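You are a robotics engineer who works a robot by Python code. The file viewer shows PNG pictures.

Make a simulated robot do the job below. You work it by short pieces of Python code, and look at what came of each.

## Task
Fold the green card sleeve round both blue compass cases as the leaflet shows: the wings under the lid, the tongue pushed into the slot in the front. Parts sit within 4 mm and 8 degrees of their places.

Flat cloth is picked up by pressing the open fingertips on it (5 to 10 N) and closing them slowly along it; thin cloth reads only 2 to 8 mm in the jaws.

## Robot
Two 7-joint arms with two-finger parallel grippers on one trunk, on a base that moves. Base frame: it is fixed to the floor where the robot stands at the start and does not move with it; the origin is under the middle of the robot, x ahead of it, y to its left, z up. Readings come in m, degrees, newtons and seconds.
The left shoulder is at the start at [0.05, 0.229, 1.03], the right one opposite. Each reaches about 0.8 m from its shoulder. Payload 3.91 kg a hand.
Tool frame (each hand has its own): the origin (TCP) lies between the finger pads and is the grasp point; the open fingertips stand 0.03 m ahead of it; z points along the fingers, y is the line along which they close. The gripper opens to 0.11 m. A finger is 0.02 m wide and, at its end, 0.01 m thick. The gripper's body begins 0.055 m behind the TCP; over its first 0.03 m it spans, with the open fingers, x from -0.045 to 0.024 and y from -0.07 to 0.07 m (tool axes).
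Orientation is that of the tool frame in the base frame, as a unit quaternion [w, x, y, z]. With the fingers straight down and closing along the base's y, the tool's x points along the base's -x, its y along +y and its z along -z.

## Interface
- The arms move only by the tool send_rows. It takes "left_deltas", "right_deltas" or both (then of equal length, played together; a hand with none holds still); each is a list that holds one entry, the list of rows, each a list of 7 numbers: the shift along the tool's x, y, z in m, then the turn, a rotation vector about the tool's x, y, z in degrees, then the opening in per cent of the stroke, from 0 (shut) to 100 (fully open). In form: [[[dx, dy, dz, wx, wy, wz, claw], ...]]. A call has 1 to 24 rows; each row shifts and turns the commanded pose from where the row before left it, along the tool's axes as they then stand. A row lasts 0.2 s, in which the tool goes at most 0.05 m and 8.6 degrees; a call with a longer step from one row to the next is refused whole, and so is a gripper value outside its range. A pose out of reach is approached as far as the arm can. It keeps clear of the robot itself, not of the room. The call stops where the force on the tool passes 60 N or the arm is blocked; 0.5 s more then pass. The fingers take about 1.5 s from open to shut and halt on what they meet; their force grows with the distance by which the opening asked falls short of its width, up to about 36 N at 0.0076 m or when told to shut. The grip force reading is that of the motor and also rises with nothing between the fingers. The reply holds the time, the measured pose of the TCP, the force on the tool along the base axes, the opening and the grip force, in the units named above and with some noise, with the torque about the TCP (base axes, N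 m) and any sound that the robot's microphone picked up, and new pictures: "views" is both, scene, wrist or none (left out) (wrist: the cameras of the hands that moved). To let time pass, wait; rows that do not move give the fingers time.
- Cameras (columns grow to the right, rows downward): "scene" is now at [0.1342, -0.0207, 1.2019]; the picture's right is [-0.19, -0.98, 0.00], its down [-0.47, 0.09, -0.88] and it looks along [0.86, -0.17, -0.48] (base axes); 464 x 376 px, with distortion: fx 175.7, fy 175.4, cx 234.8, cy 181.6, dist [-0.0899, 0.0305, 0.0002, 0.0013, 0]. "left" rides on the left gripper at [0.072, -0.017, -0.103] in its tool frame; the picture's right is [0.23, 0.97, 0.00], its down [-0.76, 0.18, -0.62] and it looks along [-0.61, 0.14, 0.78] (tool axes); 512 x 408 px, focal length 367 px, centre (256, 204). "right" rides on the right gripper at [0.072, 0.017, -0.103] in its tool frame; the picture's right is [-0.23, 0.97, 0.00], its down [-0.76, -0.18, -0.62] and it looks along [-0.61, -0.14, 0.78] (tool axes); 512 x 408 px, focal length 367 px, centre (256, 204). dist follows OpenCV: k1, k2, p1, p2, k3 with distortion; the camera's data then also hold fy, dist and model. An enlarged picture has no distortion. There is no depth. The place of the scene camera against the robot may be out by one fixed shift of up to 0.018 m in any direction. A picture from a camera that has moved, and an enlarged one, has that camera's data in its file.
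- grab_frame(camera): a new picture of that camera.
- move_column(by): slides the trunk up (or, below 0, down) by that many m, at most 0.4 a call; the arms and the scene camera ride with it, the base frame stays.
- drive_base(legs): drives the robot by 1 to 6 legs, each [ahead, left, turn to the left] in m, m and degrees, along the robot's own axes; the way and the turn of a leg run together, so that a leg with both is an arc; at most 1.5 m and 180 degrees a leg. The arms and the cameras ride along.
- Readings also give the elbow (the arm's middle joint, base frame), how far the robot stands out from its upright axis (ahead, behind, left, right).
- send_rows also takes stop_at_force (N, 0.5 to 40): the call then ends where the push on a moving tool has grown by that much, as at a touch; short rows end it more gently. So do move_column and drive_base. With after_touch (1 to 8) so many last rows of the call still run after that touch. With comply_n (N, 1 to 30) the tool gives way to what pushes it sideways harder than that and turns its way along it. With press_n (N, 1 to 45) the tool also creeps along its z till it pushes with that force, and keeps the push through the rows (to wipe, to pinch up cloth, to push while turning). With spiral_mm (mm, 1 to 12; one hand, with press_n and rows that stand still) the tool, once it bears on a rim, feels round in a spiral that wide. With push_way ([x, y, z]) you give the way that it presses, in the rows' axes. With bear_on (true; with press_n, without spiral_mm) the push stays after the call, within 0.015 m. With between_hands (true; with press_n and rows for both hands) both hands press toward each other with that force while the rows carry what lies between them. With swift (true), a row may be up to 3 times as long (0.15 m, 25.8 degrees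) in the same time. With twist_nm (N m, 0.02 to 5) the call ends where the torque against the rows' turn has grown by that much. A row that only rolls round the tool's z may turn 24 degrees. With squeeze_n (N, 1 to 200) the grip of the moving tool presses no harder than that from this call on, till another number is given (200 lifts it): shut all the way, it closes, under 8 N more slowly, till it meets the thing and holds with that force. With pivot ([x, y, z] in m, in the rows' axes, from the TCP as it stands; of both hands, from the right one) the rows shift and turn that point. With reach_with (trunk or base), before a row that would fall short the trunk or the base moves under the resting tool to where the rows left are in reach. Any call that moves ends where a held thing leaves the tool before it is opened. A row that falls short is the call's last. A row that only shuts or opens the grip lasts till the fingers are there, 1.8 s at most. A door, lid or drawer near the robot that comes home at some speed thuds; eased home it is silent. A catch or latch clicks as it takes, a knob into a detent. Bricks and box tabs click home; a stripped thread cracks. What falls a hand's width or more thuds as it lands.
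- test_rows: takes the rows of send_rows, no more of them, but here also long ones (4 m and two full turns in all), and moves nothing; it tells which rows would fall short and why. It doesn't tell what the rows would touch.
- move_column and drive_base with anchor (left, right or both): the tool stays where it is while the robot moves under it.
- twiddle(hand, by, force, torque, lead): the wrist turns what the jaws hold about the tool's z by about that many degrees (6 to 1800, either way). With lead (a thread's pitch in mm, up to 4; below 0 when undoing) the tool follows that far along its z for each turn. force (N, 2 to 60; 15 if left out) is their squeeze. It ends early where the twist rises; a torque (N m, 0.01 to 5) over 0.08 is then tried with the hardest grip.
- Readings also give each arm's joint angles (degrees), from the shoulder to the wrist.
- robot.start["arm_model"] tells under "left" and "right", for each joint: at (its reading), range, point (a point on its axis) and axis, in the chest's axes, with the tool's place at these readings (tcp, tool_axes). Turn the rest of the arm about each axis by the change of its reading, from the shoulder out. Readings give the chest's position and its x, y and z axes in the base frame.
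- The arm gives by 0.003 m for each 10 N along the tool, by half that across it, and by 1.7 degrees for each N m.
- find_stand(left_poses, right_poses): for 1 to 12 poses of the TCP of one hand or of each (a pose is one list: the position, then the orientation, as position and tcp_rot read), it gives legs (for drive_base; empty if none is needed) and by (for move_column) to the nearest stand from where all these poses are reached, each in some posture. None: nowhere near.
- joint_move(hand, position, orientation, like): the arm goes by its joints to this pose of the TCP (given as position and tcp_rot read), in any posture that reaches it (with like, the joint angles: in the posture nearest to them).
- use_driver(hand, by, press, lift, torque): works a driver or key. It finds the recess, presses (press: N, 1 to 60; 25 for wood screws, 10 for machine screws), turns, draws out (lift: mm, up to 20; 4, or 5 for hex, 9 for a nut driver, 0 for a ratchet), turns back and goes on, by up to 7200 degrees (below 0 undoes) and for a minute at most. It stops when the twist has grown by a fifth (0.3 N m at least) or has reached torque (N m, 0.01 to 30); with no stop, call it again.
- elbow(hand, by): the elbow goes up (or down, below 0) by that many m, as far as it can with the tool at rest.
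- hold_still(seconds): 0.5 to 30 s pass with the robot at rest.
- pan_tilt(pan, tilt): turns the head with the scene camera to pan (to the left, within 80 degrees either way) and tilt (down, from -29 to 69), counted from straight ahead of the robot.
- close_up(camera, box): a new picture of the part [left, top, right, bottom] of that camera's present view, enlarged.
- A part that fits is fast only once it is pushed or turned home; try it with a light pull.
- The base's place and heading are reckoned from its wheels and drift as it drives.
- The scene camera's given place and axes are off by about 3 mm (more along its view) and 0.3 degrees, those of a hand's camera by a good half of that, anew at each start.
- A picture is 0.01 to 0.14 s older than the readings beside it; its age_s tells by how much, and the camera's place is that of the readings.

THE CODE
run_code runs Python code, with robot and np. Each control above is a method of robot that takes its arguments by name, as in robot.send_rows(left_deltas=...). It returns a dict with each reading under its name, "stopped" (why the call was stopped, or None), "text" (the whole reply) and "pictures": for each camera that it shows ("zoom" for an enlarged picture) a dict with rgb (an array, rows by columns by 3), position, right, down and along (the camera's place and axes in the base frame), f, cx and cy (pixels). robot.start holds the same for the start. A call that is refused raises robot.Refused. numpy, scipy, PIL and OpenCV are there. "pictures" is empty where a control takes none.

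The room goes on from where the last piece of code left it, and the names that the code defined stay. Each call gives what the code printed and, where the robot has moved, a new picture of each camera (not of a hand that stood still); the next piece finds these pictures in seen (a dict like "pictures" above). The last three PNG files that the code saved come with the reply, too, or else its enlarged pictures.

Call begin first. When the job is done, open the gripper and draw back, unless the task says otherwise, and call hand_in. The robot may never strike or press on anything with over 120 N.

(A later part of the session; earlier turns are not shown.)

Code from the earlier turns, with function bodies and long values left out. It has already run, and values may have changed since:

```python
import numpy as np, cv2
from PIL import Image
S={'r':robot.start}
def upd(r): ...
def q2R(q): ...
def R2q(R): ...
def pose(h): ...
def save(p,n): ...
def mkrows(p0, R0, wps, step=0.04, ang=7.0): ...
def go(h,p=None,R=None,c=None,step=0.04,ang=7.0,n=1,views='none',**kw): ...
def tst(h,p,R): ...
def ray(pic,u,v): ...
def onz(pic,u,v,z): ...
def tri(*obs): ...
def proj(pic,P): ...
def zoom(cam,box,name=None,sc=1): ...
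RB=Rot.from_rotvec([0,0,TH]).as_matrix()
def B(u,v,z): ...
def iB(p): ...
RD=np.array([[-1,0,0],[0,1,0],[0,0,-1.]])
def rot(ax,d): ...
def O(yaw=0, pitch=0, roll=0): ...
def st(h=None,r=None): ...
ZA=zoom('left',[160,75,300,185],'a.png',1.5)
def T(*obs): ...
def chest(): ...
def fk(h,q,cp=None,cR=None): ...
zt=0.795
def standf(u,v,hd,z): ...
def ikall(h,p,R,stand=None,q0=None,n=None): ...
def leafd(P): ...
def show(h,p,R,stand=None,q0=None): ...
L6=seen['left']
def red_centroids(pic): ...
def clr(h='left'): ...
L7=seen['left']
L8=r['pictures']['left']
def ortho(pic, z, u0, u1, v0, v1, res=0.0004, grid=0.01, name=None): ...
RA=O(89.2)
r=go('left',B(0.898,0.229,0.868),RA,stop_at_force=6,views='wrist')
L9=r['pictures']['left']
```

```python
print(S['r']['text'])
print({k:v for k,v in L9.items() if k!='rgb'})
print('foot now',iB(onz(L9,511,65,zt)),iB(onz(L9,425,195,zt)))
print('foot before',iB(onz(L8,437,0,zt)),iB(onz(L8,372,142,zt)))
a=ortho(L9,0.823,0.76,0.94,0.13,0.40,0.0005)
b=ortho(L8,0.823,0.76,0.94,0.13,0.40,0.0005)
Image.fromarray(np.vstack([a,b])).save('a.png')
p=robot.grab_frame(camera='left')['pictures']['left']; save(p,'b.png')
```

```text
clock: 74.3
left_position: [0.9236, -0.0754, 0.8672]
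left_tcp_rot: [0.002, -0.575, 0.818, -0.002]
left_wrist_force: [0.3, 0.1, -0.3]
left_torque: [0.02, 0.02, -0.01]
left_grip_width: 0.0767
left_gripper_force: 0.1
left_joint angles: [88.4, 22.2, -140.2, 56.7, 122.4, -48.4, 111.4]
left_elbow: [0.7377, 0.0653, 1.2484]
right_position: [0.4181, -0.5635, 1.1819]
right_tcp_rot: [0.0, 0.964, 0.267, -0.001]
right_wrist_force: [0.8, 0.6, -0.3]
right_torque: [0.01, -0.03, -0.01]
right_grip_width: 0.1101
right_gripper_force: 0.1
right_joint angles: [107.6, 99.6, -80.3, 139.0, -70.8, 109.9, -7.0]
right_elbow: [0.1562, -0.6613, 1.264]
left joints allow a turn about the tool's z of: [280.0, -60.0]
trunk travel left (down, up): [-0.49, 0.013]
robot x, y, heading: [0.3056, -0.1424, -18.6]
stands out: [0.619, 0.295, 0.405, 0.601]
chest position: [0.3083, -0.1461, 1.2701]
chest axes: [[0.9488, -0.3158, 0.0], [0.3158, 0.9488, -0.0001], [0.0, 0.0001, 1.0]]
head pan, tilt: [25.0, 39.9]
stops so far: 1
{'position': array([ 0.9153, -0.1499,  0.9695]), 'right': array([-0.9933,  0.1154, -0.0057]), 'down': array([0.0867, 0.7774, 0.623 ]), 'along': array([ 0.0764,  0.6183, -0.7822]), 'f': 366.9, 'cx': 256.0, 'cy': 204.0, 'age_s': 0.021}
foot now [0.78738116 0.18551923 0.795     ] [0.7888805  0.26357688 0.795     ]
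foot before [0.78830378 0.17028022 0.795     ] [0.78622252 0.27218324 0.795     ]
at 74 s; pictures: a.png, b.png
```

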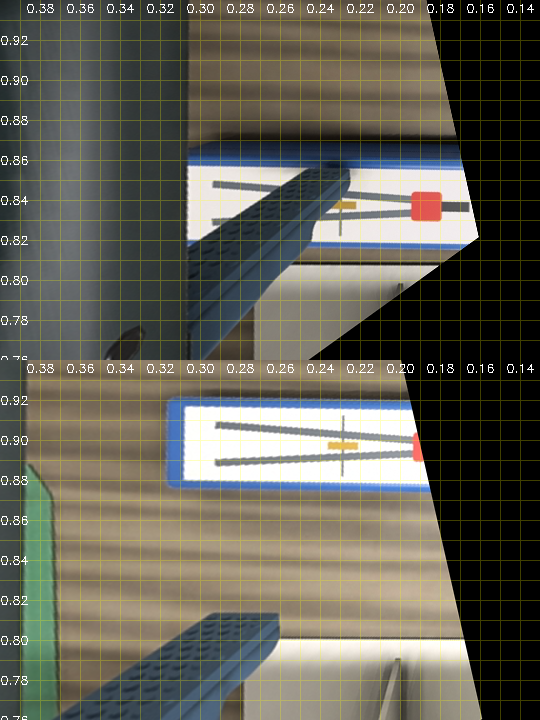

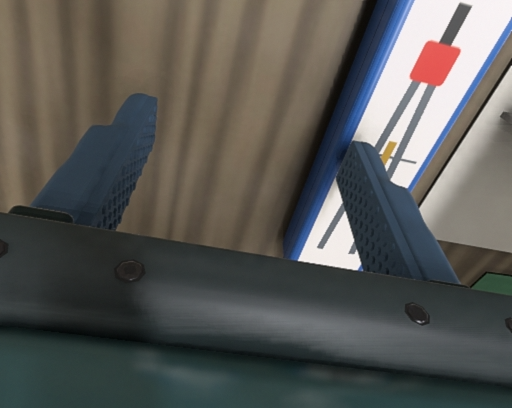

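```python
r=go('left',B(0.885,0.229,0.97),RA,views='wrist');clr()
L10=r['pictures']['left']
ortho(L10,0.823,0.76,0.94,0.13,0.40,0.0004,name='a.png')
for pit in [0,-8,-15,-22]:
    R=RB@rot('y',-pit)@rot('z',90)@RD
    o=ikall('left',B(0.838,0.229,0.838),R)
    print(pit,[(j3,round(float(leafd(P)),3),int(q[3])) for j3,q,P in o[:4]])
for rl in [-15,-25,-35,-45]:
    R=RB@rot('x',rl)@rot('z',90)@RD
    o=ikall('left',B(0.838,0.229,0.83),R)
    print('roll',rl,[(j3,round(float(leafd(P)),3),int(q[3])) for j3,q,P in o[:7]])
```

```text
left p [0.8859 0.2273 0.9708] z [-0.005  0.006 -1.   ] y [-1.     0.017  0.005] F [-0.4 -0.4 -1.1] w 0.0767 gf 0.0 el [0.65 0.36 1.29] j [  95   35 -122   73  104  -64  122] stop None t 76.3
leaf clearance 0.145 max v 0.358
0 [(-145, 0.056, 72), (-130, 0.047, 72), (-115, 0.035, 72), (-100, 0.022, 72)]
-8 [(-145, 0.07, 63), (-130, 0.06, 63), (-115, 0.047, 63), (-100, 0.032, 63)]
-15 [(-145, 0.077, 53), (-130, 0.066, 53), (-115, 0.052, 53), (-100, 0.037, 53)]
-22 [(-145, 0.075, 40), (-130, 0.065, 40), (-115, 0.053, 40), (-100, 0.039, 40)]
roll -15 [(-145, 0.047, 67), (-130, 0.04, 67), (-115, 0.036, 67), (-100, 0.032, 67), (-85, 0.031, 67), (-70, 0.029, 67), (-55, 0.025, 67)]
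roll -25 [(-145, 0.052, 63), (-130, 0.052, 63), (-115, 0.052, 63), (-100, 0.053, 63), (-85, 0.052, 63), (-70, 0.051, 63), (-55, 0.047, 63)]
roll -35 [(-130, 0.067, 56), (-115, 0.07, 56), (-100, 0.072, 56), (-85, 0.072, 56), (-70, 0.07, 56), (-55, 0.067, 56), (-40, 0.06, 56)]
roll -45 [(-115, 0.084, 47), (-100, 0.086, 47), (-85, 0.086, 47), (-70, 0.084, 47), (-55, 0.08, 47), (-40, 0.074, 47), (-25, 0.064, 47)]
at 76 s; pictures: scene, left, a.png
```

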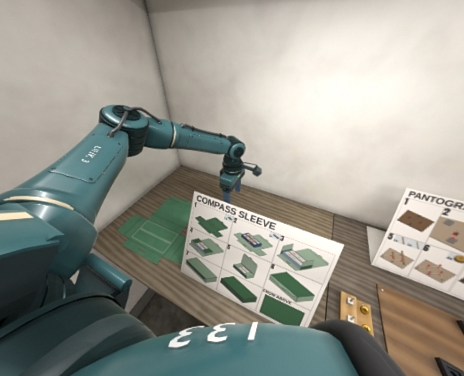

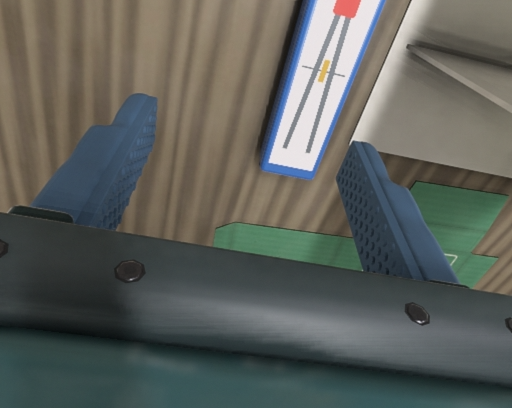

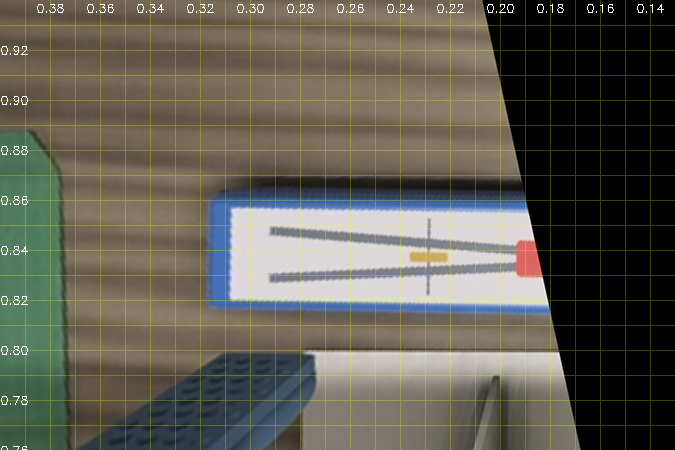

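```python
RA=RB@rot('z',-0.8)@rot('x',-35)@rot('z',90)@RD
r=go('left',B(0.86,0.29,0.96),RA,c=65);clr()
r=go('left',B(0.839,0.28,0.89),RA,views='wrist',stop_at_force=6);clr()
L11=r['pictures']['left']
ortho(L11,0.823,0.76,0.94,0.13,0.40,0.0004,name='a.png')
```

```text
left p [0.8582 0.2913 0.9612] z [-0.001 -0.573 -0.82 ] y [-1.     0.008 -0.004] F [ 0.2 -0.3  0.5] w 0.0712 gf 0.0 el [0.58 0.43 1.23] j [  79   53 -103   63  132  -66   84] stop None t 77.9
leaf clearance 0.135 max v 0.433
left p [0.8397 0.2791 0.8905] z [-0.01  -0.578 -0.816] y [-1.     0.012  0.004] F [ 0.1 -0.3 -0.3] w 0.0712 gf 0.0 el [0.59 0.42 1.2 ] j [  70   50 -103   60  134  -60   79] stop None t 81.2
leaf clearance 0.114 max v 0.421
at 81 s; pictures: scene, left, a.png
```

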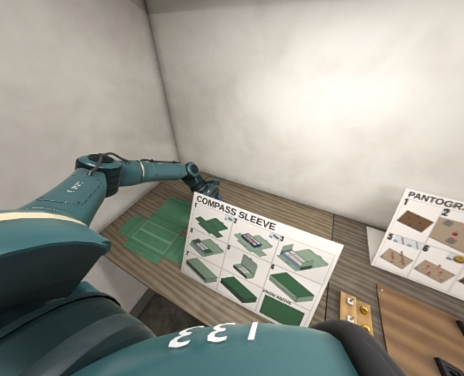

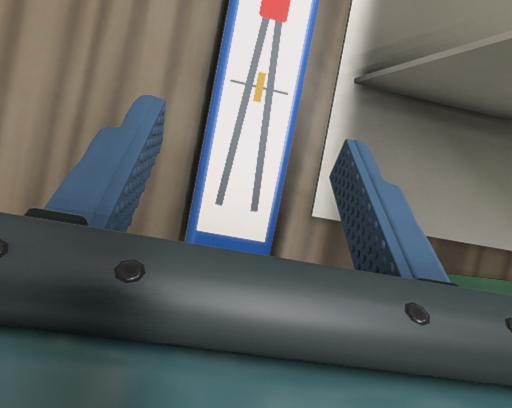

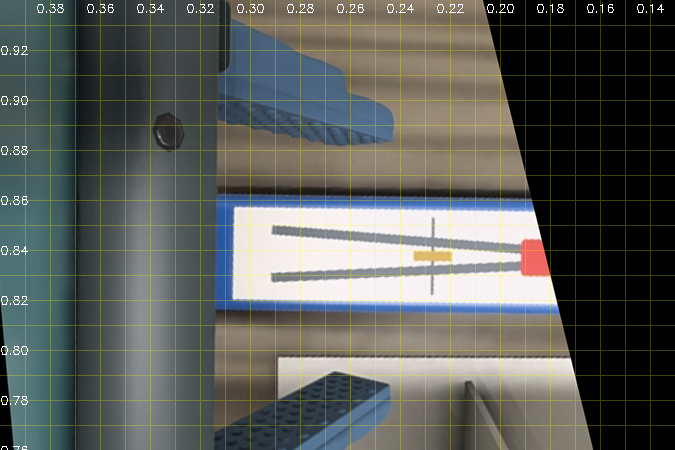

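```python
r=go('left',B(0.8385,0.262,0.852),RA,c=57,stop_at_force=5)
r=go('left',B(0.8385,0.256,0.834),RA,stop_at_force=5);clr()
if not r['stopped']:
    r=go('left',c=0,squeeze_n=20)
    r=go('left',B(0.845,0.256,0.86),RA,step=0.01,views='wrist');clr()
```

```text
left p [0.8393 0.2623 0.8512] z [-0.007 -0.577 -0.817] y [-1.     0.018 -0.004] F [-0.4 -0.8 -1.2] w 0.0629 gf 0.1 el [0.59 0.4  1.18] j [  65   45 -102   55  134  -57   76] stop None t 83.4
left p [0.8373 0.2559 0.8328] z [-0.005 -0.57  -0.822] y [-1.     0.008  0.001] F [-0.2  0.   0.2] w 0.0629 gf 0.1 el [0.6  0.39 1.17] j [  64   43 -104   54  136  -55   75] stop None t 84.6
leaf clearance 0.088 max v 0.395
left p [0.8373 0.2559 0.8328] z [-0.008 -0.57  -0.822] y [-1.     0.01   0.003] F [-0.5 -0.8 -0.9] w 0.0456 gf 16.8 el [0.6  0.39 1.17] j [  64   43 -104   54  136  -55   75] stop None t 85.8
left p [0.8445 0.2556 0.8618] z [-0.009 -0.571 -0.821] y [-1.     0.015 -0.   ] F [ 0.4  0.4 -0.7] w 0.0456 gf 17.5 el [0.6  0.4  1.18] j [  68   45 -104   56  135  -57   78] stop None t 86.9
leaf clearance 0.091 max v 0.4
at 87 s; pictures: scene, left
```

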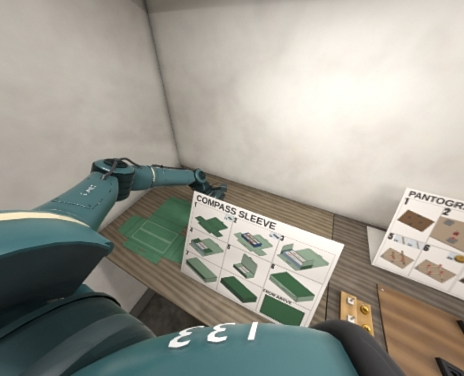

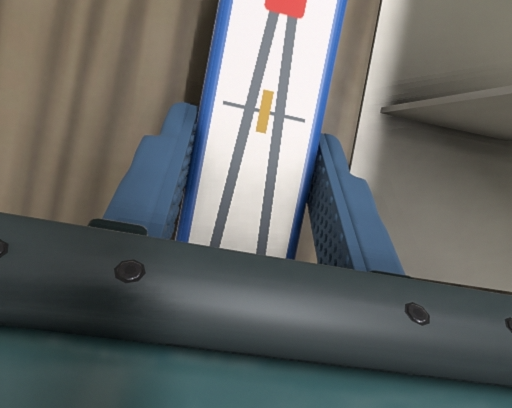

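```python
r=go('left',B(0.85,0.38,0.875),RA,step=0.02);clr()
r=go('left',B(0.81,0.485,0.865),RA,step=0.02);clr()
r=go('left',B(0.81,0.485,0.843),RA,step=0.02)
r=go('left',B(0.81,0.485,0.830),RA,step=0.002,stop_at_force=2.5,views='wrist');clr()
```

```text
left p [0.8503 0.3803 0.8735] z [-0.009 -0.571 -0.821] y [-1.     0.015 -0.   ] F [-0.5  0.  -1.6] w 0.0456 gf 17.9 el [0.61 0.38 1.17] j [ 65  40 -99  24 140 -78  58] stop None t 88.7
leaf clearance 0.157 max v 0.488
left p [0.8394 0.406  0.8727] z [-0.007 -0.572 -0.82 ] y [-1.     0.015 -0.002] F [0.2 0.6 0.3] w 0.0456 gf 17.9 el [0.62 0.35 1.14] j [  62   33 -100    3  143  -87   48] stop None t 89.6
leaf clearance 0.141 max v 0.514
left p [0.839  0.4096 0.8713] z [-0.007 -0.572 -0.82 ] y [-1.     0.015 -0.002] F [-0.4 -0.3 -0.5] w 0.0456 gf 18.0 el [0.62 0.36 1.15] j [  62   36 -100    8  143  -85   50] stop None t 90.1
left p [0.8327 0.4125 0.8669] z [-0.007 -0.574 -0.819] y [-1.     0.015 -0.002] F [-0.2  0.9 -1.2] w 0.0456 gf 17.4 el [0.61 0.36 1.15] j [  62   37 -100   10  143  -84   50] stop None t 92.2
leaf clearance 0.159 max v 0.522
at 92 s; pictures: scene, left
```

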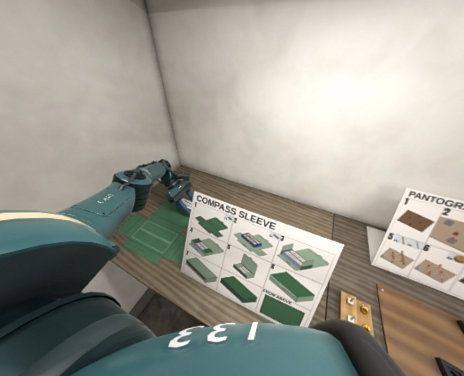

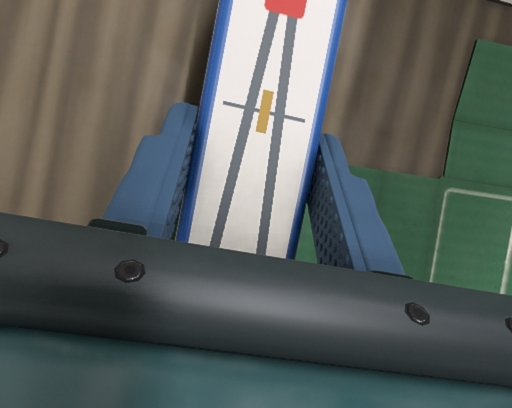

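```python
r=go('left',B(0.76,0.42,0.87),RA,step=0.02);clr()
r=go('left',B(0.67,0.50,0.86),RA,step=0.02);clr()
if np.linalg.norm(pose('left')[0]-B(0.67,0.50,0.86))<0.006:
    r=go('left',B(0.67,0.50,0.843),RA,step=0.02)
    r=go('left',B(0.67,0.50,0.830),RA,step=0.002,stop_at_force=2.5,views='wrist');clr()
```

```text
left p [0.7601 0.4216 0.8692] z [-0.006 -0.581 -0.814] y [-1.     0.013 -0.001] F [ 0.5  0.9 -1.3] w 0.0456 gf 17.4 el [0.53 0.46 1.19] j [  62   62 -100   52  139  -69   58] stop None t 93.5
leaf clearance 0.214 max v 0.532
left p [0.6681 0.4995 0.8608] z [-0.007 -0.574 -0.819] y [-1.     0.013  0.   ] F [-1.2 -0.2 -1.1] w 0.0456 gf 17.8 el [0.47 0.48 1.21] j [ 53  72 -98  52 143 -71  45] stop None t 95.1
leaf clearance 0.286 max v 0.608
left p [0.6709 0.4997 0.8436] z [-0.009 -0.573 -0.82 ] y [-1.     0.013  0.002] F [ 0.3  0.3 -0.4] w 0.0456 gf 18.0 el [0.48 0.48 1.19] j [ 51  69 -97  47 144 -72  43] stop None t 95.8
left p [0.6715 0.5008 0.8353] z [-0.002 -0.569 -0.822] y [-1.     0.012 -0.006] F [ 0.  -0.6 -0.3] w 0.0456 gf 17.7 el [0.49 0.47 1.19] j [ 49  67 -97  45 145 -72  42] stop stopped in row 7 (left hand): the force on the tool changed by as much as was asked; the commanded pose now lies on the row's line, as far along as the tool got t 97.7
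leaf clearance 0.285 max v 0.608
at 98 s; pictures: scene, left
```

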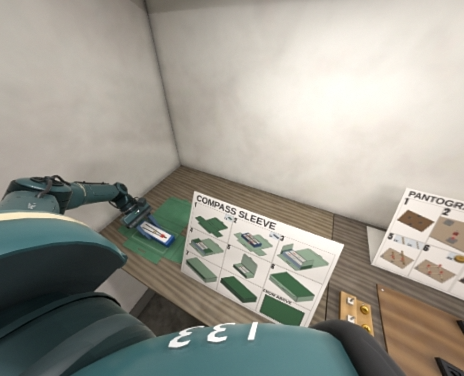

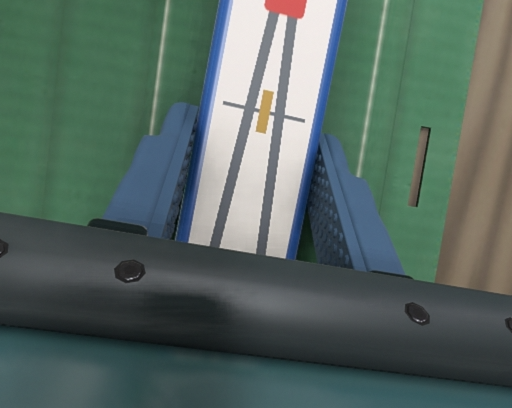

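```python
r=go('left',c=65)
r=go('left',B(0.67,0.51,0.90),RA)
r=go('left',B(0.67,0.44,0.96),O(90),views='wrist');clr()
L12=r['pictures']['left']
ortho(L12,0.8245,0.56,0.78,0.36,0.62,0.0004,name='a.png')
ortho(L12,0.7965,0.56,0.78,0.36,0.62,0.0004,name='b.png')
```

```text
left p [0.6717 0.5008 0.8353] z [-0.002 -0.569 -0.822] y [-1.     0.012 -0.006] F [ 0.6 -0.8  0.6] w 0.0714 gf 0.0 el [0.49 0.47 1.18] j [ 49  67 -97  45 145 -72  42] stop None t 98.5
left p [0.6693 0.5104 0.8991] z [-0.013 -0.572 -0.82 ] y [-1.     0.014  0.006] F [-0.4 -0.  -0.3] w 0.0714 gf 0.2 el [0.45 0.49 1.22] j [ 56  77 -95  56 138 -75  49] stop None t 99.2
left p [0.6709 0.4416 0.9593] z [ 0.002 -0.001 -1.   ] y [-1.     0.002 -0.002] F [ 0.5  0.2 -0.4] w 0.0714 gf 0.1 el [0.4  0.5  1.27] j [ 66  90 -90 106  83 -67 107] stop None t 100.7
leaf clearance 0.17 max v 0.503
at 101 s; pictures: scene, left, a.png, b.png
```

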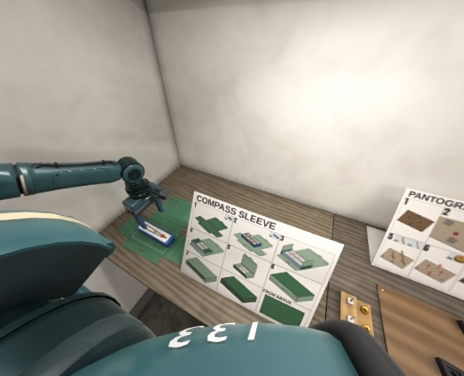

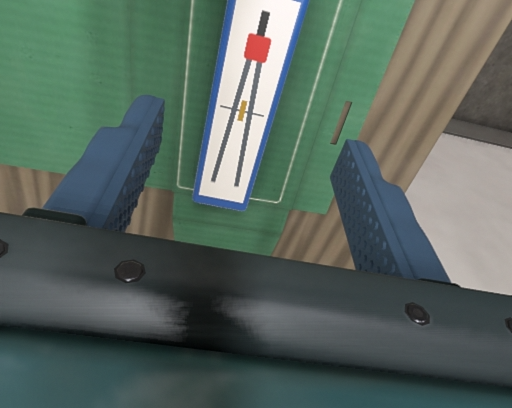

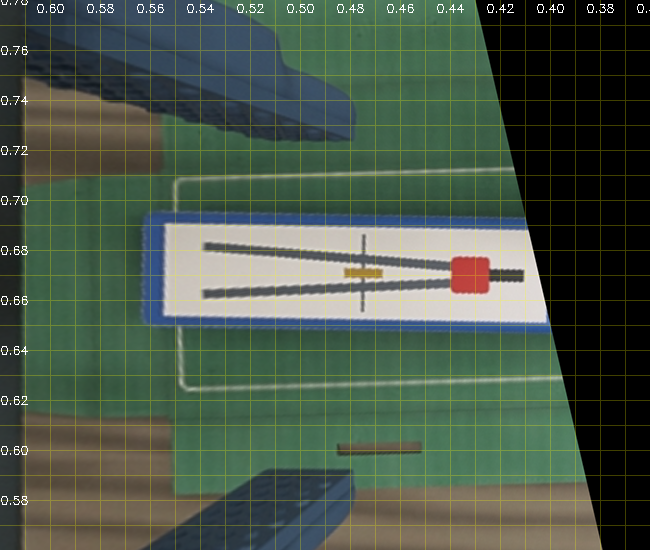

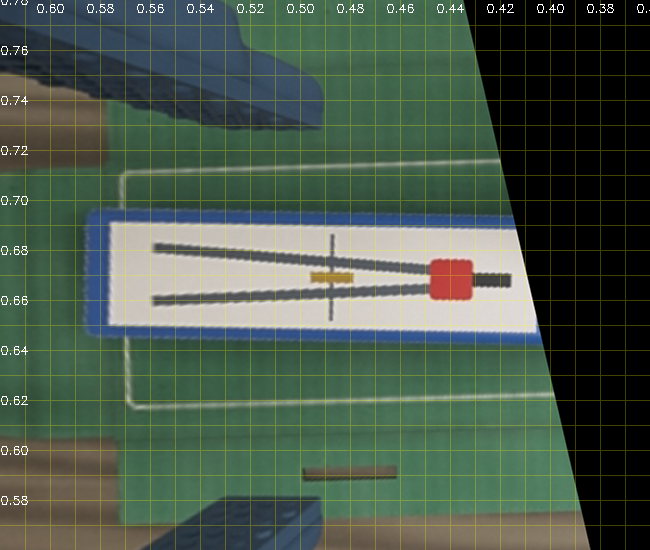

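```python
RA=O(88.8)
r=go('left',B(0.671,0.4755,0.875),RA,views='wrist');clr()
L13=r['pictures']['left']
print('mid',T((L12,242,110.5),(L13,*[float(x) for x in proj(L13,B(0.671,0.4755,0.8245))[0]])))
r=go('left',B(0.671,0.4755,0.84),RA,stop_at_force=3)
r=go('left',B(0.671,0.4755,0.818),RA,step=0.001,stop_at_force=2.5,views='wrist')
r=upd(robot.hold_still(seconds=0.6));st('left')
save(L13,'a.png')
```

```text
left p [0.6708 0.4754 0.8751] z [ 0.006 -0.002 -1.   ] y [-1.     0.021 -0.006] F [-0.4  0.1 -0.1] w 0.0714 gf 0.1 el [0.43 0.5  1.25] j [ 58  83 -94  92  84 -54  99] stop None t 101.7
leaf clearance 0.189 max v 0.505
mid (array([0.6724, 0.4669, 0.8421]), [0.0003, 0.0003])
left p [0.6704 0.4753 0.839 ] z [-0.006  0.002 -1.   ] y [-1.     0.021  0.006] F [0.  0.2 0.8] w 0.0714 gf 0.0 el [0.45 0.49 1.23] j [ 57  79 -99  87  85 -49  99] stop None t 103.5
left p [0.6701 0.4708 0.8317] z [-0.003  0.002 -1.   ] y [-1.     0.021  0.003] F [ 0.3  0.4 -0.8] w 0.0713 gf 0.2 el [0.45 0.49 1.23] j [  56   78 -100   86   84  -48   99] stop stopped in row 12 (left hand): the force on the tool changed by as much as was asked; the commanded pose now lies on the row's line, as far along as the tool got t 106.3
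left p [0.6706 0.4731 0.8322] z [-0.006  0.002 -1.   ] y [-1.     0.021  0.006] F [ 0.1 -0.1  0.4] w 0.0715 gf 0.0 el [0.45 0.49 1.23] j [  56   78 -100   86   85  -48   99] stop None t 106.9
at 107 s; pictures: scene, left, a.png
```

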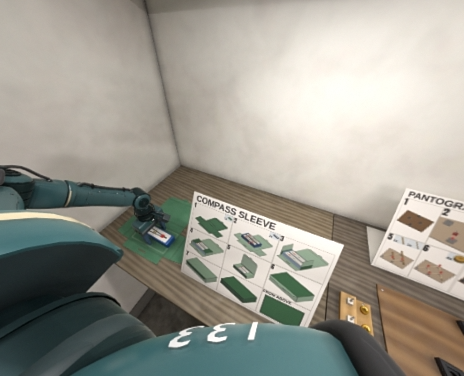

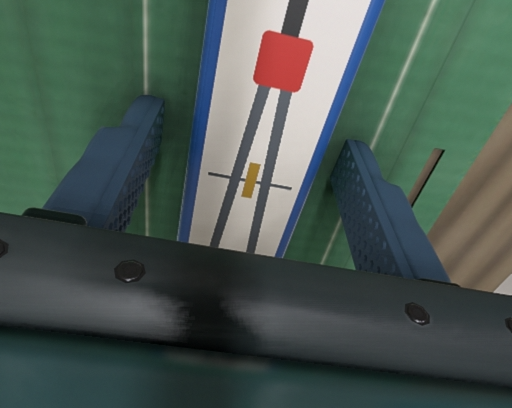

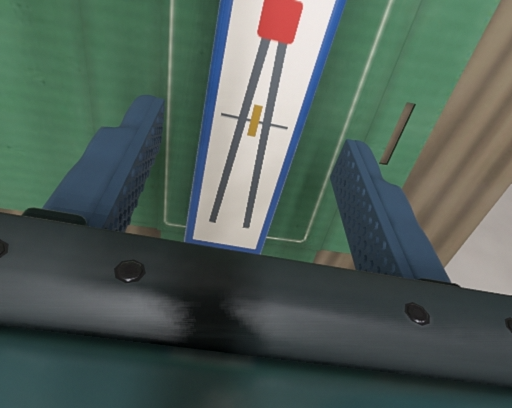

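```python
L14=seen['left']
def blob(pic,kind):
    im=pic['rgb'].astype(int);R_,G_,B_=im[...,0],im[...,1],im[...,2]
    if kind=='red': m=(R_>120)&(R_-G_>70)&(R_-B_>70)&(abs(G_-B_)<30)
    else: m=(R_-B_>75)&(G_-B_>50)&(R_>G_)
    n,lab,stt,c=cv2.connectedComponentsWithStats(m.astype(np.uint8))
    o=sorted([(stt[i,4],c[i]+0.5) for i in range(1,n) if stt[i,4]>15],key=lambda t:-t[0])
    return [t[1] for t in o]
for k in ['red','gold']:
    ob=[(P,*blob(P,k)[0]) for P in (L12,L13,L14) if not(k=='red' and P is L13)]
    print(k,[o[1:] for o in ob],T(*ob))
print('slot',T((L12,347,101),(L13,408,103),(L14,437,149)),T((L12,330,143),(L13,380,163)))
print('corner',T((L12,178,187),(L13,164,224)),T((L12,280,202),(L13,303,241)))
for P in (L12,L13,L14):
    print(iB(onz(P,*blob(P,'gold')[0],0.829)))
```

```text
red [(np.float64(257.41358024691357), np.float64(48.120811287477956)), (np.float64(282.63205417607224), np.float64(61.50865312264861))] (array([0.6702, 0.4316, 0.8252]), [0.0001, 0.0001])
gold [(np.float64(242.32857142857142), np.float64(110.77142857142857)), (np.float64(254.96046511627907), np.float64(120.48139534883721)), (np.float64(250.93706293706293), np.float64(180.11888111888112))] (array([0.6711, 0.4743, 0.8256]), [0.0002, 0.0003, 0.0001])
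slot (array([0.5943, 0.4607, 0.7997]), [0.0003, 0.0006, 0.0003]) (array([0.5953, 0.4958, 0.8025]), [0.0002, 0.0002])
corner (array([0.7101, 0.5618, 0.809 ]), [0.0005, 0.0005]) (array([0.6181, 0.5668, 0.7983]), [0.0009, 0.0009])
[0.67120139 0.47261253 0.829     ]
[0.67163569 0.47295219 0.829     ]
[0.67139134 0.47196876 0.829     ]
at 107 s; pictures: none, as the robot has not moved
```

```python
r=go('left',B(0.671,0.4743,0.837),RA)
r=go('left',c=0,squeeze_n=20)
pg=pose('left')[0]
r=go('left',B(0.66,0.48,0.89),RA,step=0.02,views='wrist')
L15=r['pictures']['left']
r=go('left',B(0.66,0.48,0.89),O(0));clr()
r=go('left',B(0.65,0.50,0.89),O(-88.2),views='wrist');clr()
L16=r['pictures']['left']
a=ortho(L15,0.801,0.56,0.78,0.36,0.62,0.0004,name='a.png')
b=ortho(L16,0.801,0.56,0.78,0.36,0.62,0.0004,name='b.png')
```

```text
left p [0.6714 0.4757 0.8366] z [ 0.006 -0.002 -1.   ] y [-1.     0.024 -0.006] F [ 0.6 -0.2 -0.1] w 0.0715 gf 0.2 el [0.45 0.49 1.23] j [ 57  79 -99  86  85 -47  99] stop None t 107.6
left p [0.6715 0.4757 0.8367] z [ 0.006 -0.002 -1.   ] y [-1.     0.024 -0.006] F [ 0.7 -0.1 -0.1] w 0.0456 gf 17.8 el [0.45 0.49 1.23] j [ 57  79 -99  86  85 -47  98] stop None t 109.2
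left p [0.658  0.4784 0.8905] z [-0.003  0.002 -1.   ] y [-1.     0.021  0.003] F [ 0.2  0.5 -1. ] w 0.0456 gf 17.5 el [0.41 0.5  1.25] j [ 60  87 -95  96  84 -56  99] stop None t 110.3
left p [0.6606 0.4793 0.8902] z [ 0.002  0.    -1.   ] y [-0.006  1.     0.   ] F [ 0.3 -1.1 -1.2] w 0.0456 gf 17.5 el [0.41 0.5  1.25] j [ 57  87 -91  95  84 -56  10] stop None t 113.3
leaf clearance 0.198 max v 0.509
left p [0.6506 0.5001 0.8886] z [-0.001 -0.004 -1.   ] y [ 1.     0.031 -0.001] F [-0.5  1.4 -1.3] w 0.0456 gf 17.0 el [0.41 0.5  1.25] j [ 53  88 -88  93  87 -55 -84] stop None t 116.2
leaf clearance 0.221 max v 0.516
at 116 s; pictures: scene, left, a.png, b.png
```

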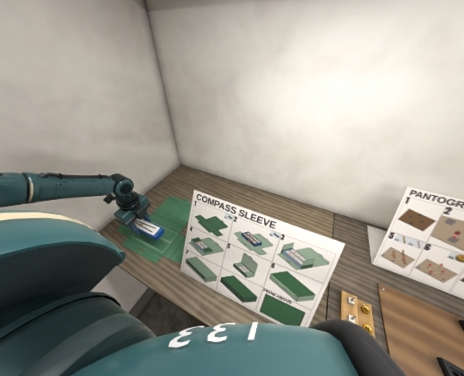

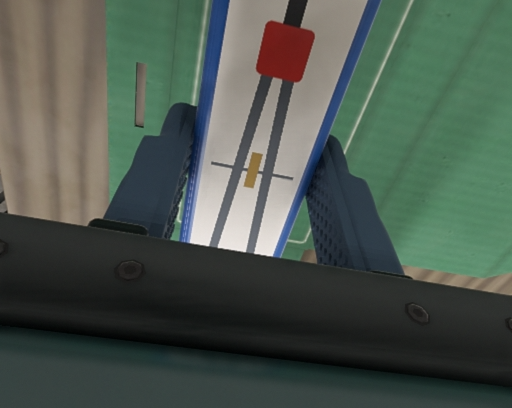

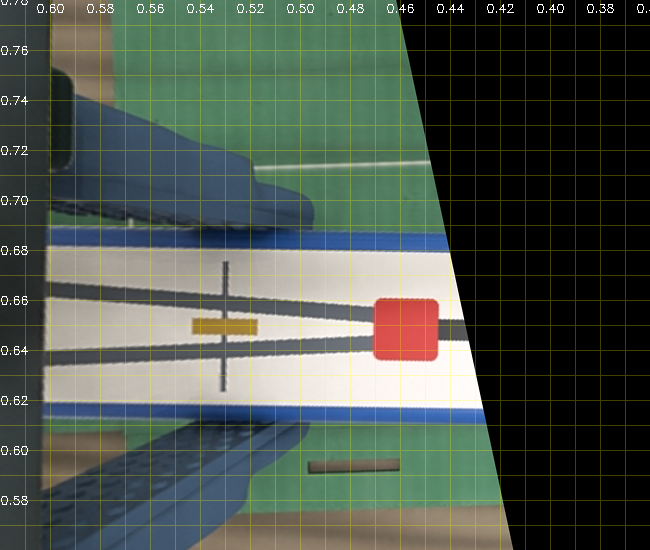

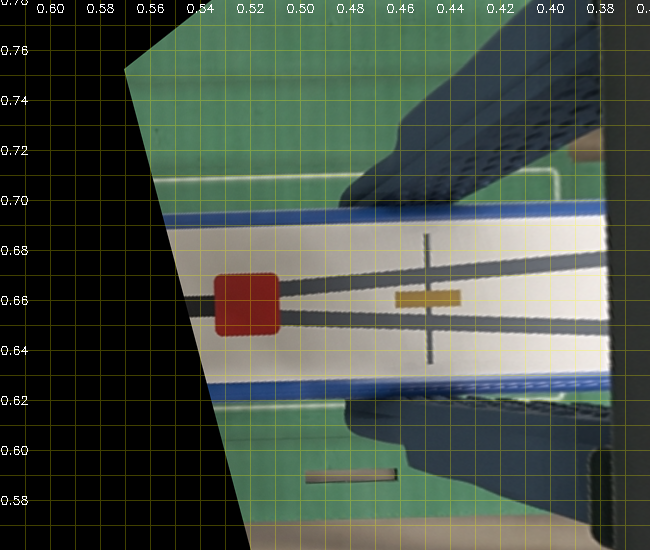

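```python
RP=O(-88.2)
r=go('left',B(0.689,0.483,0.85),RP,step=0.015)
r=go('left',B(0.689,0.483,0.843),RP,step=0.004)
r=go('left',B(0.689,0.483,0.8355),RP,step=0.001,stop_at_force=3,views='wrist')
L17=r['pictures']['left']
```

```text
left p [0.6899 0.4831 0.8503] z [-0.002 -0.003 -1.   ] y [ 0.999  0.032 -0.002] F [-0.   0.4 -1.1] w 0.0456 gf 17.7 el [0.45 0.49 1.22] j [ 52  78 -88  84  85 -54 -81] stop None t 117.3
left p [0.689  0.484  0.8432] z [ 0.002  0.006 -1.   ] y [1.    0.031 0.002] F [-0.   0.6 -1.6] w 0.0456 gf 17.1 el [0.45 0.49 1.21] j [ 51  78 -88  84  85 -53 -81] stop None t 118.2
left p [0.6882 0.4837 0.8362] z [-0.001  0.003 -1.   ] y [ 0.999  0.032 -0.   ] F [-0.6 -0.   0.2] w 0.0456 gf 17.6 el [0.45 0.49 1.21] j [ 50  77 -88  83  85 -52 -81] stop stopped in row 8 (left hand): the force on the tool changed by as much as was asked; the commanded pose now lies on the row's line, as far along as the tool got t 120.5
at 121 s; pictures: scene, left
```

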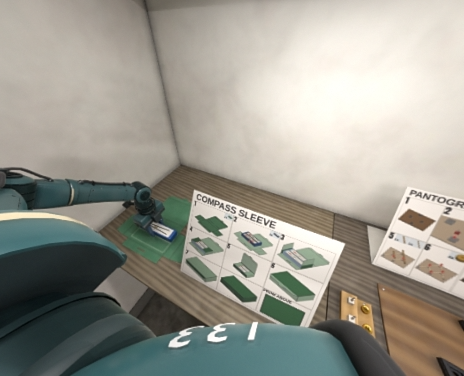

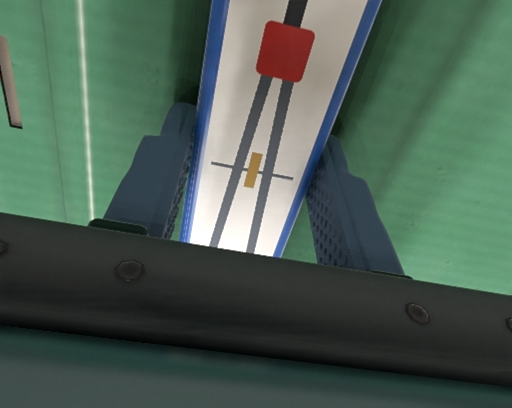

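```python
r=go('left',c=62)
r=go('left',B(0.689,0.483,0.90),RP,step=0.02)
r=go('left',B(0.67,0.51,0.98),RP,views='wrist')
L18=r['pictures']['left']
a=ortho(L18,0.801,0.56,0.78,0.36,0.62,0.0004)
b=ortho(L18,0.8256,0.56,0.78,0.36,0.62,0.0004)
Image.fromarray(np.hstack([a,b])).save('a.png')
r=go('left',B(0.75,0.42,1.16),RP);clr()
r=go('left',B(0.88,0.06,1.16),O(-93),views='wrist');clr()
r=upd(robot.elbow(hand='left',by=0.12)); st('left');clr()
```

```text
left p [0.6882 0.4837 0.8362] z [-0.001  0.003 -1.   ] y [ 0.999  0.032 -0.   ] F [-0.6 -1.   0.1] w 0.0686 gf 0.0 el [0.45 0.49 1.21] j [ 50  77 -88  83  85 -52 -81] stop None t 121.3
left p [0.6877 0.4823 0.8998] z [ 0.001  0.002 -1.   ] y [0.999 0.032 0.001] F [0.4 0.4 0.8] w 0.0686 gf 0.0 el [0.43 0.5  1.24] j [ 54  84 -84  91  85 -60 -80] stop None t 122.6
left p [0.671  0.5107 0.9826] z [ 0.004 -0.005 -1.   ] y [0.999 0.032 0.004] F [ 0.3 -0.1  1.1] w 0.0686 gf 0.1 el [0.39 0.5  1.27] j [ 59  93 -78  96  90 -70 -86] stop None t 123.7
left p [0.7506 0.4202 1.1581] z [-0.006 -0.001 -1.   ] y [ 1.     0.031 -0.006] F [-0.6 -0.4 -0.1] w 0.0686 gf 0.0 el [0.47 0.49 1.26] j [  79   76  -63   96   89 -107  -70] stop None t 125.5
leaf clearance 0.264 max v 0.489
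left p [0.8779 0.0621 1.1597] z [-0.     0.003 -1.   ] y [ 0.998 -0.055 -0.001] F [-0.2 -0.5  0. ] w 0.0686 gf 0.1 el [0.68 0.28 1.28] j [  91   19  -77   73   86 -104  -41] stop None t 128.0
leaf clearance 0.229 max v 0.28
left p [0.8768 0.0612 1.1607] z [ 0.001  0.002 -1.   ] y [ 0.998 -0.055  0.001] F [ 0.3  0.1 -0.3] w 0.0686 gf 0.1 el [0.66 0.26 1.4 ] j [ 117   15 -121   72  123  -78  -48] stop None t 129.6
leaf clearance 0.266 max v 0.259
at 130 s; pictures: scene, left, a.png
```

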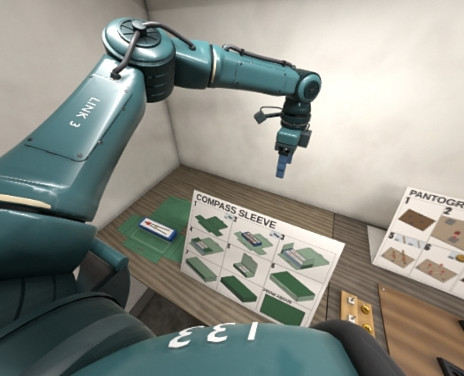

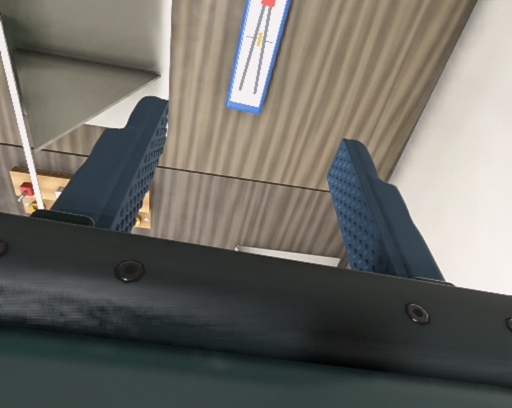

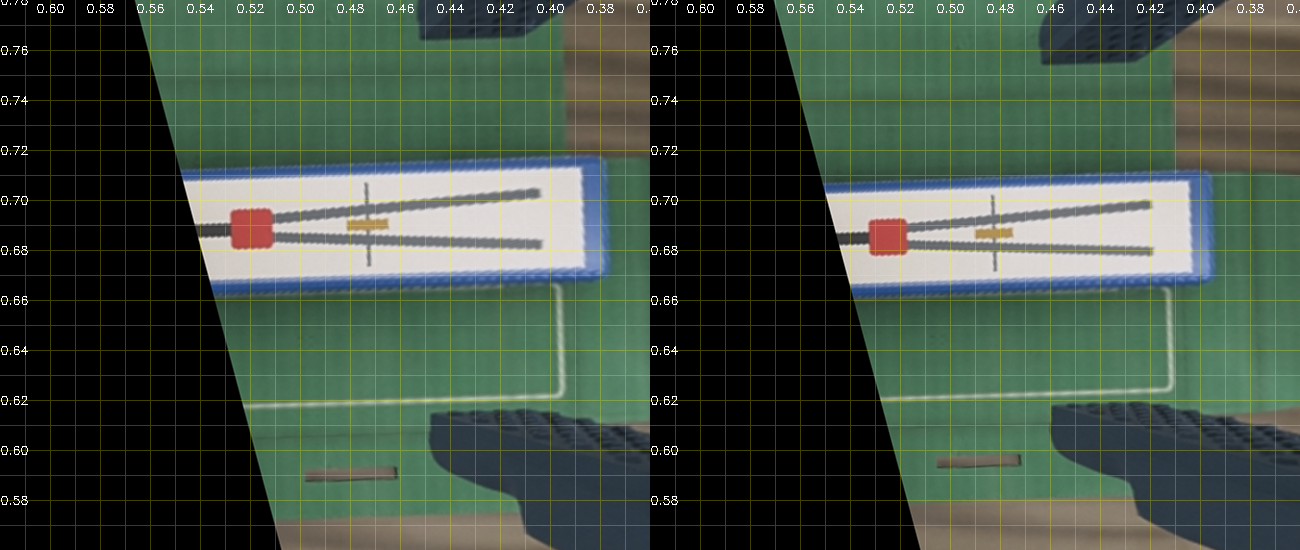

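```python
RBc=O(-93.7)
r=go('left',B(0.888,0.03,1.05),RBc);clr()
r=upd(robot.elbow(hand='left',by=0.10)); st('left');clr()
r=go('left',B(0.888,0.025,0.96),RBc);clr()
r=upd(robot.elbow(hand='left',by=0.08)); st('left');clr()
r=go('left',B(0.888,0.025,0.91),RBc,stop_at_force=5,views='wrist');clr()
L19=r['pictures']['left']
ortho(L19,0.8245,0.83,0.95,-0.09,0.12,0.0003,name='a.png')
print(iB(onz(L19,*blob(L19,'gold')[0],0.8245)))
```

```text
left p [0.8883 0.0258 1.0468] z [ 0.002  0.003 -1.   ] y [ 0.998 -0.065  0.002] F [-0.1 -0.  -0.3] w 0.0686 gf 0.0 el [0.69 0.23 1.34] j [ 105    8 -124   67  117  -68  -46] stop None t 130.7
leaf clearance 0.186 max v 0.222
left p [0.8888 0.0253 1.0485] z [ 0.004 -0.001 -1.   ] y [ 0.998 -0.063  0.004] F [-0.6  0.3  0.3] w 0.0686 gf 0.0 el [0.67 0.18 1.39] j [ 115   -2 -147   67  144  -57  -56] stop None t 131.7
leaf clearance 0.187 max v 0.193
left p [0.8887 0.0278 0.9595] z [-0.002  0.001 -1.   ] y [ 0.998 -0.065 -0.002] F [0.8 0.1 0.6] w 0.0686 gf 0.0 el [0.69 0.19 1.31] j [ 100    2 -137   62  125  -56  -50] stop None t 132.8
leaf clearance 0.146 max v 0.198
left p [0.8886 0.0276 0.9592] z [ 0.  0. -1.] y [ 0.998 -0.067  0.   ] F [-0.   0.4 -0.4] w 0.0686 gf 0.0 el [0.69 0.17 1.32] j [ 104   -2 -146   63  138  -52  -54] stop None t 133.5
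leaf clearance 0.145 max v 0.192
left p [0.8881 0.0252 0.9102] z [-0.002  0.001 -1.   ] y [ 0.998 -0.067 -0.002] F [-1.   0.6 -0.2] w 0.0686 gf 0.1 el [0.69 0.17 1.28] j [  95   -2 -143   57  130  -52  -52] stop None t 136.0
leaf clearance 0.129 max v 0.192
[0.88995128 0.02536404 0.8245    ]
at 136 s; pictures: scene, left, a.png
```

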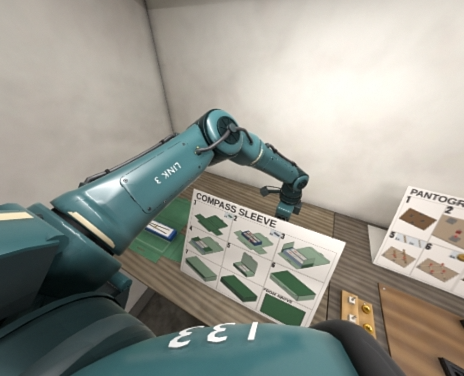

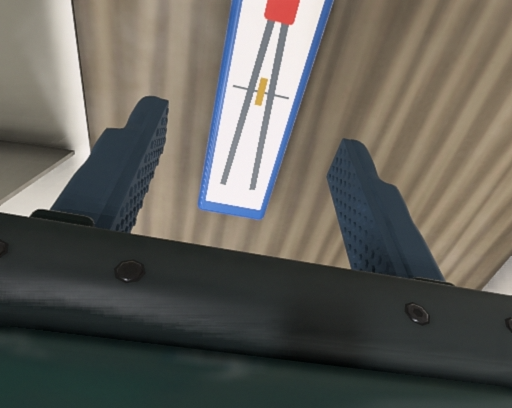

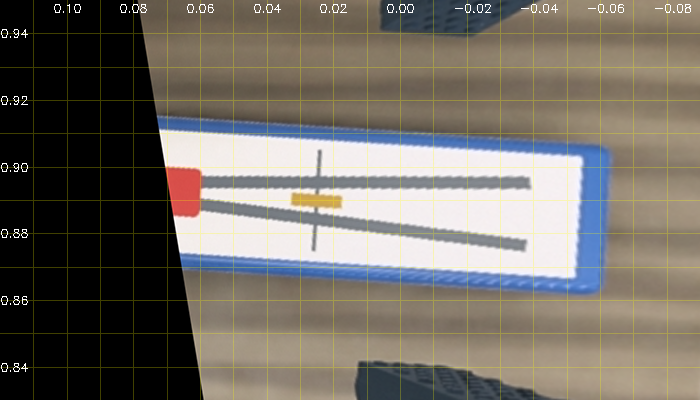

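```python
r=go('left',B(0.8915,0.024,0.867),RBc,stop_at_force=5,views='wrist');clr()
L20=r['pictures']['left']
g=iB(onz(L20,*blob(L20,'gold')[0],0.8245));print(g)
if np.linalg.norm(g[:2]-[0.89,0.025])<0.004:
    r=upd(robot.elbow(hand='left',by=0.04)); st('left');clr()
    r=go('left',B(0.8915,0.024,0.84),RBc,stop_at_force=4,views='wrist');clr()
zoom('scene',[200,130,330,235],'b.png',1.5)
```

```text
left p [0.8913 0.0237 0.8661] z [-0.002  0.001 -1.   ] y [ 0.998 -0.067 -0.002] F [ 0.1 -0.3 -0.2] w 0.0686 gf 0.1 el [0.69 0.17 1.23] j [  85   -2 -138   48  123  -53  -53] stop None t 138.1
leaf clearance 0.097 max v 0.192
[0.89050438 0.02452303 0.8245    ]
left p [0.8902 0.0242 0.8675] z [ 0.  0. -1.] y [ 0.998 -0.065  0.   ] F [0.3 0.7 0. ] w 0.0686 gf 0.0 el [0.69 0.16 1.24] j [  88   -3 -142   49  128  -51  -55] stop None t 138.9
leaf clearance 0.1 max v 0.193
left p [0.8941 0.025  0.8409] z [ 0.  0. -1.] y [ 0.998 -0.067  0.   ] F [ 0.4 -0.4  0.1] w 0.0686 gf 0.1 el [0.69 0.16 1.2 ] j [  82   -4 -139   42  124  -53  -56] stop None t 140.4
leaf clearance 0.079 max v 0.192
at 140 s; pictures: scene, left, b.png
```

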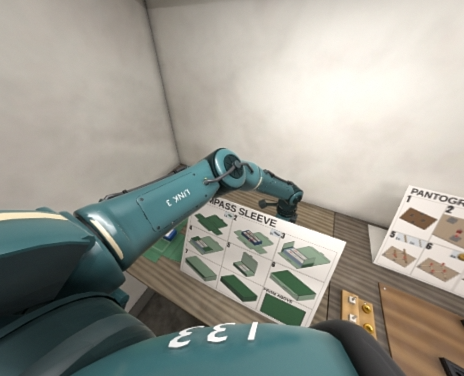

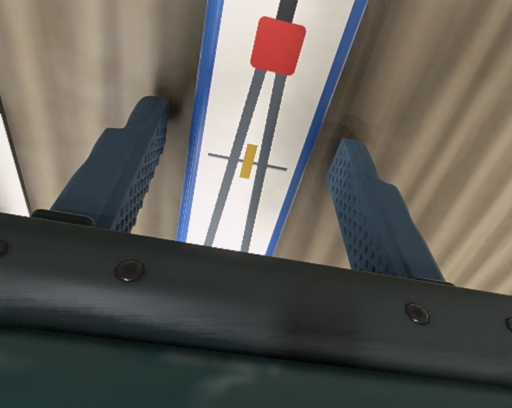

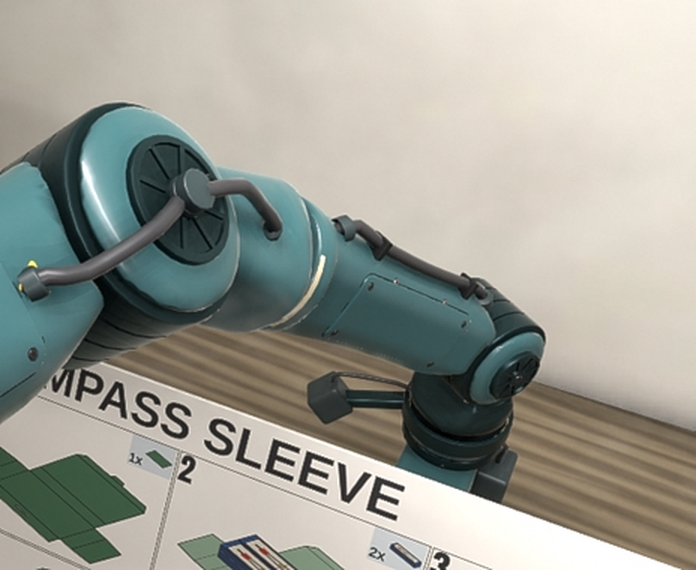

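```python
r=go('left',c=0,squeeze_n=20,views='wrist')
L21=r['pictures']['left'];pg=pose('left')[0]
print('gold rel',iB(onz(L21,*blob(L21,'gold')[0],0.8245))-iB(pg))
r=go('left',B(0.893,0.025,0.88),RBc,step=0.02,stop_at_force=8);clr()
r=go('left',B(0.893,0.025,0.98),RBc,step=0.03);clr()
r=go('left',B(0.89,0.06,1.15),RBc);clr()
r=go('left',B(0.80,0.44,1.15),RP);clr()
r=go('left',B(0.64,0.48,1.05),RP);clr()
r=go('left',B(0.627,0.48,0.90),RP,views='wrist');clr()
```

```text
left p [0.8939 0.0253 0.8407] z [-0.002  0.001 -1.   ] y [ 0.998 -0.058 -0.002] F [-1.2 -0.3  0.7] w 0.0456 gf 17.2 el [0.69 0.16 1.2 ] j [  82   -4 -139   42  124  -53  -56] stop None t 141.8
gold rel [-0.00215406 -0.00169124 -0.0162    ]
left p [0.8921 0.0221 0.8796] z [-0.     0.003 -1.   ] y [ 0.998 -0.07  -0.001] F [-0.5 -0.3 -0.7] w 0.0454 gf 17.4 el [0.69 0.18 1.23] j [  86    0 -132   51  117  -56  -51] stop None t 143.9
leaf clearance 0.103 max v 0.193
left p [0.8918 0.0266 0.9821] z [-0.002 -0.003 -1.   ] y [ 0.998 -0.063 -0.002] F [ 0.8 -0.6 -1.1] w 0.0454 gf 17.5 el [0.7  0.22 1.29] j [  96    7 -123   63  112  -65  -46] stop None t 145.1
leaf clearance 0.155 max v 0.218
left p [0.8885 0.0575 1.1492] z [ 0.003 -0.002 -1.   ] y [ 0.998 -0.064  0.003] F [-0.1 -0.3 -1. ] w 0.0454 gf 17.4 el [0.67 0.26 1.38] j [ 113   15 -116   69  118  -80  -48] stop None t 146.5
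leaf clearance 0.263 max v 0.259
left p [0.8014 0.4423 1.1499] z [-0.002  0.004 -1.   ] y [ 1.     0.025 -0.002] F [ 0.2 -0.5 -1.1] w 0.0454 gf 17.7 el [0.5  0.47 1.34] j [ 124   67 -124   81  103  -90  -79] stop None t 149.1
leaf clearance 0.273 max v 0.475
left p [0.641  0.4806 1.0475] z [ 0.002  0.003 -1.   ] y [0.999 0.035 0.002] F [-0.1  0.5 -1.4] w 0.0454 gf 17.6 el [0.34 0.5  1.23] j [ 122  103 -122  109   83  -92  -81] stop None t 150.6
leaf clearance 0.246 max v 0.505
left p [0.6246 0.4786 0.9029] z [ 0.004 -0.005 -1.   ] y [0.999 0.035 0.004] F [-0.2  0.3 -1.5] w 0.0454 gf 17.7 el [0.37 0.5  1.25] j [ 100   95 -133  102   81  -58  -78] stop None t 151.9
leaf clearance 0.209 max v 0.507
at 152 s; pictures: scene, left
```

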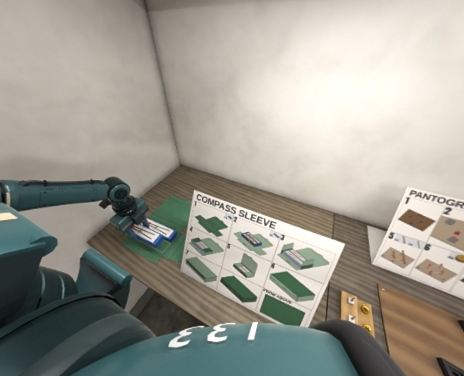

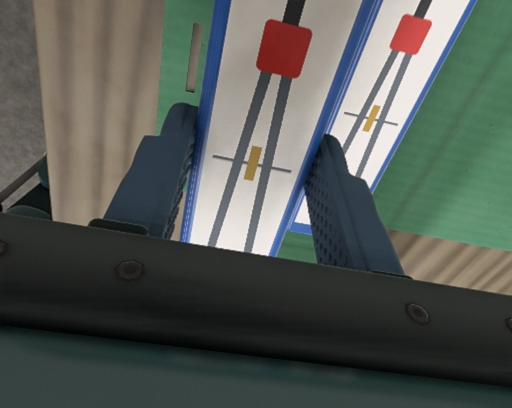

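```python
r=go('left',B(0.627,0.4855,0.865),RP,step=0.015)
r=go('left',B(0.627,0.4855,0.847),RP,step=0.004,stop_at_force=4)
r=go('left',B(0.627,0.4855,0.839),RP,step=0.001,stop_at_force=3,views='wrist')
r=go('left',c=45.5)
r=go('left',B(0.627,0.4855,0.88),RP,step=0.008)
r=go('left',B(0.63,0.51,0.96),RP,c=100,views='wrist')
L22=r['pictures']['left']
a=ortho(L22,0.801,0.56,0.78,0.36,0.62,0.0004)
b=ortho(L22,0.8256,0.56,0.78,0.36,0.62,0.0004)
Image.fromarray(np.hstack([a,b])).save('a.png')
```

```text
left p [0.6284 0.4848 0.8636] z [-0.001  0.003 -1.   ] y [ 0.999  0.035 -0.   ] F [ 0.4  0.1 -0.9] w 0.0454 gf 17.5 el [0.41 0.5  1.26] j [  94   88 -137   96   85  -48  -78] stop None t 152.8
left p [0.6269 0.4854 0.8474] z [-0.001 -0.004 -1.   ] y [ 1.     0.025 -0.001] F [ 0.3  0.5 -0.6] w 0.0454 gf 17.6 el [0.42 0.5  1.26] j [  91   86 -137   94   86  -44  -79] stop None t 154.3
left p [0.6266 0.4862 0.8428] z [-0.002 -0.003 -1.   ] y [ 1.     0.025 -0.002] F [ 0.2 -0.7  0. ] w 0.0454 gf 17.8 el [0.42 0.5  1.25] j [  91   86 -138   94   86  -44  -79] stop stopped in row 6 (left hand): the force on the tool changed by as much as was asked; the commanded pose now lies on the row's line, as far along as the tool got t 155.9
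left p [0.6267 0.4863 0.8428] z [ 0.001 -0.003 -1.   ] y [0.999 0.033 0.   ] F [-0.5 -0.5  0.6] w 0.0504 gf 0.1 el [0.42 0.5  1.25] j [  91   86 -138   94   86  -44  -79] stop None t 156.5
left p [0.626  0.4834 0.8803] z [ 0.001 -0.003 -1.   ] y [0.999 0.032 0.   ] F [0.2 0.6 0.3] w 0.0504 gf 0.0 el [0.39 0.5  1.25] j [  95   92 -132   99   83  -53  -79] stop None t 158.0
left p [0.6307 0.5109 0.9606] z [-0.001  0.003 -1.   ] y [ 0.999  0.032 -0.   ] F [ 0.4  0.4 -0.6] w 0.11 gf 0.0 el [0.35 0.5  1.25] j [ 100  100 -119  101   84  -71  -86] stop None t 159.1
at 159 s; pictures: scene, left, a.png
```

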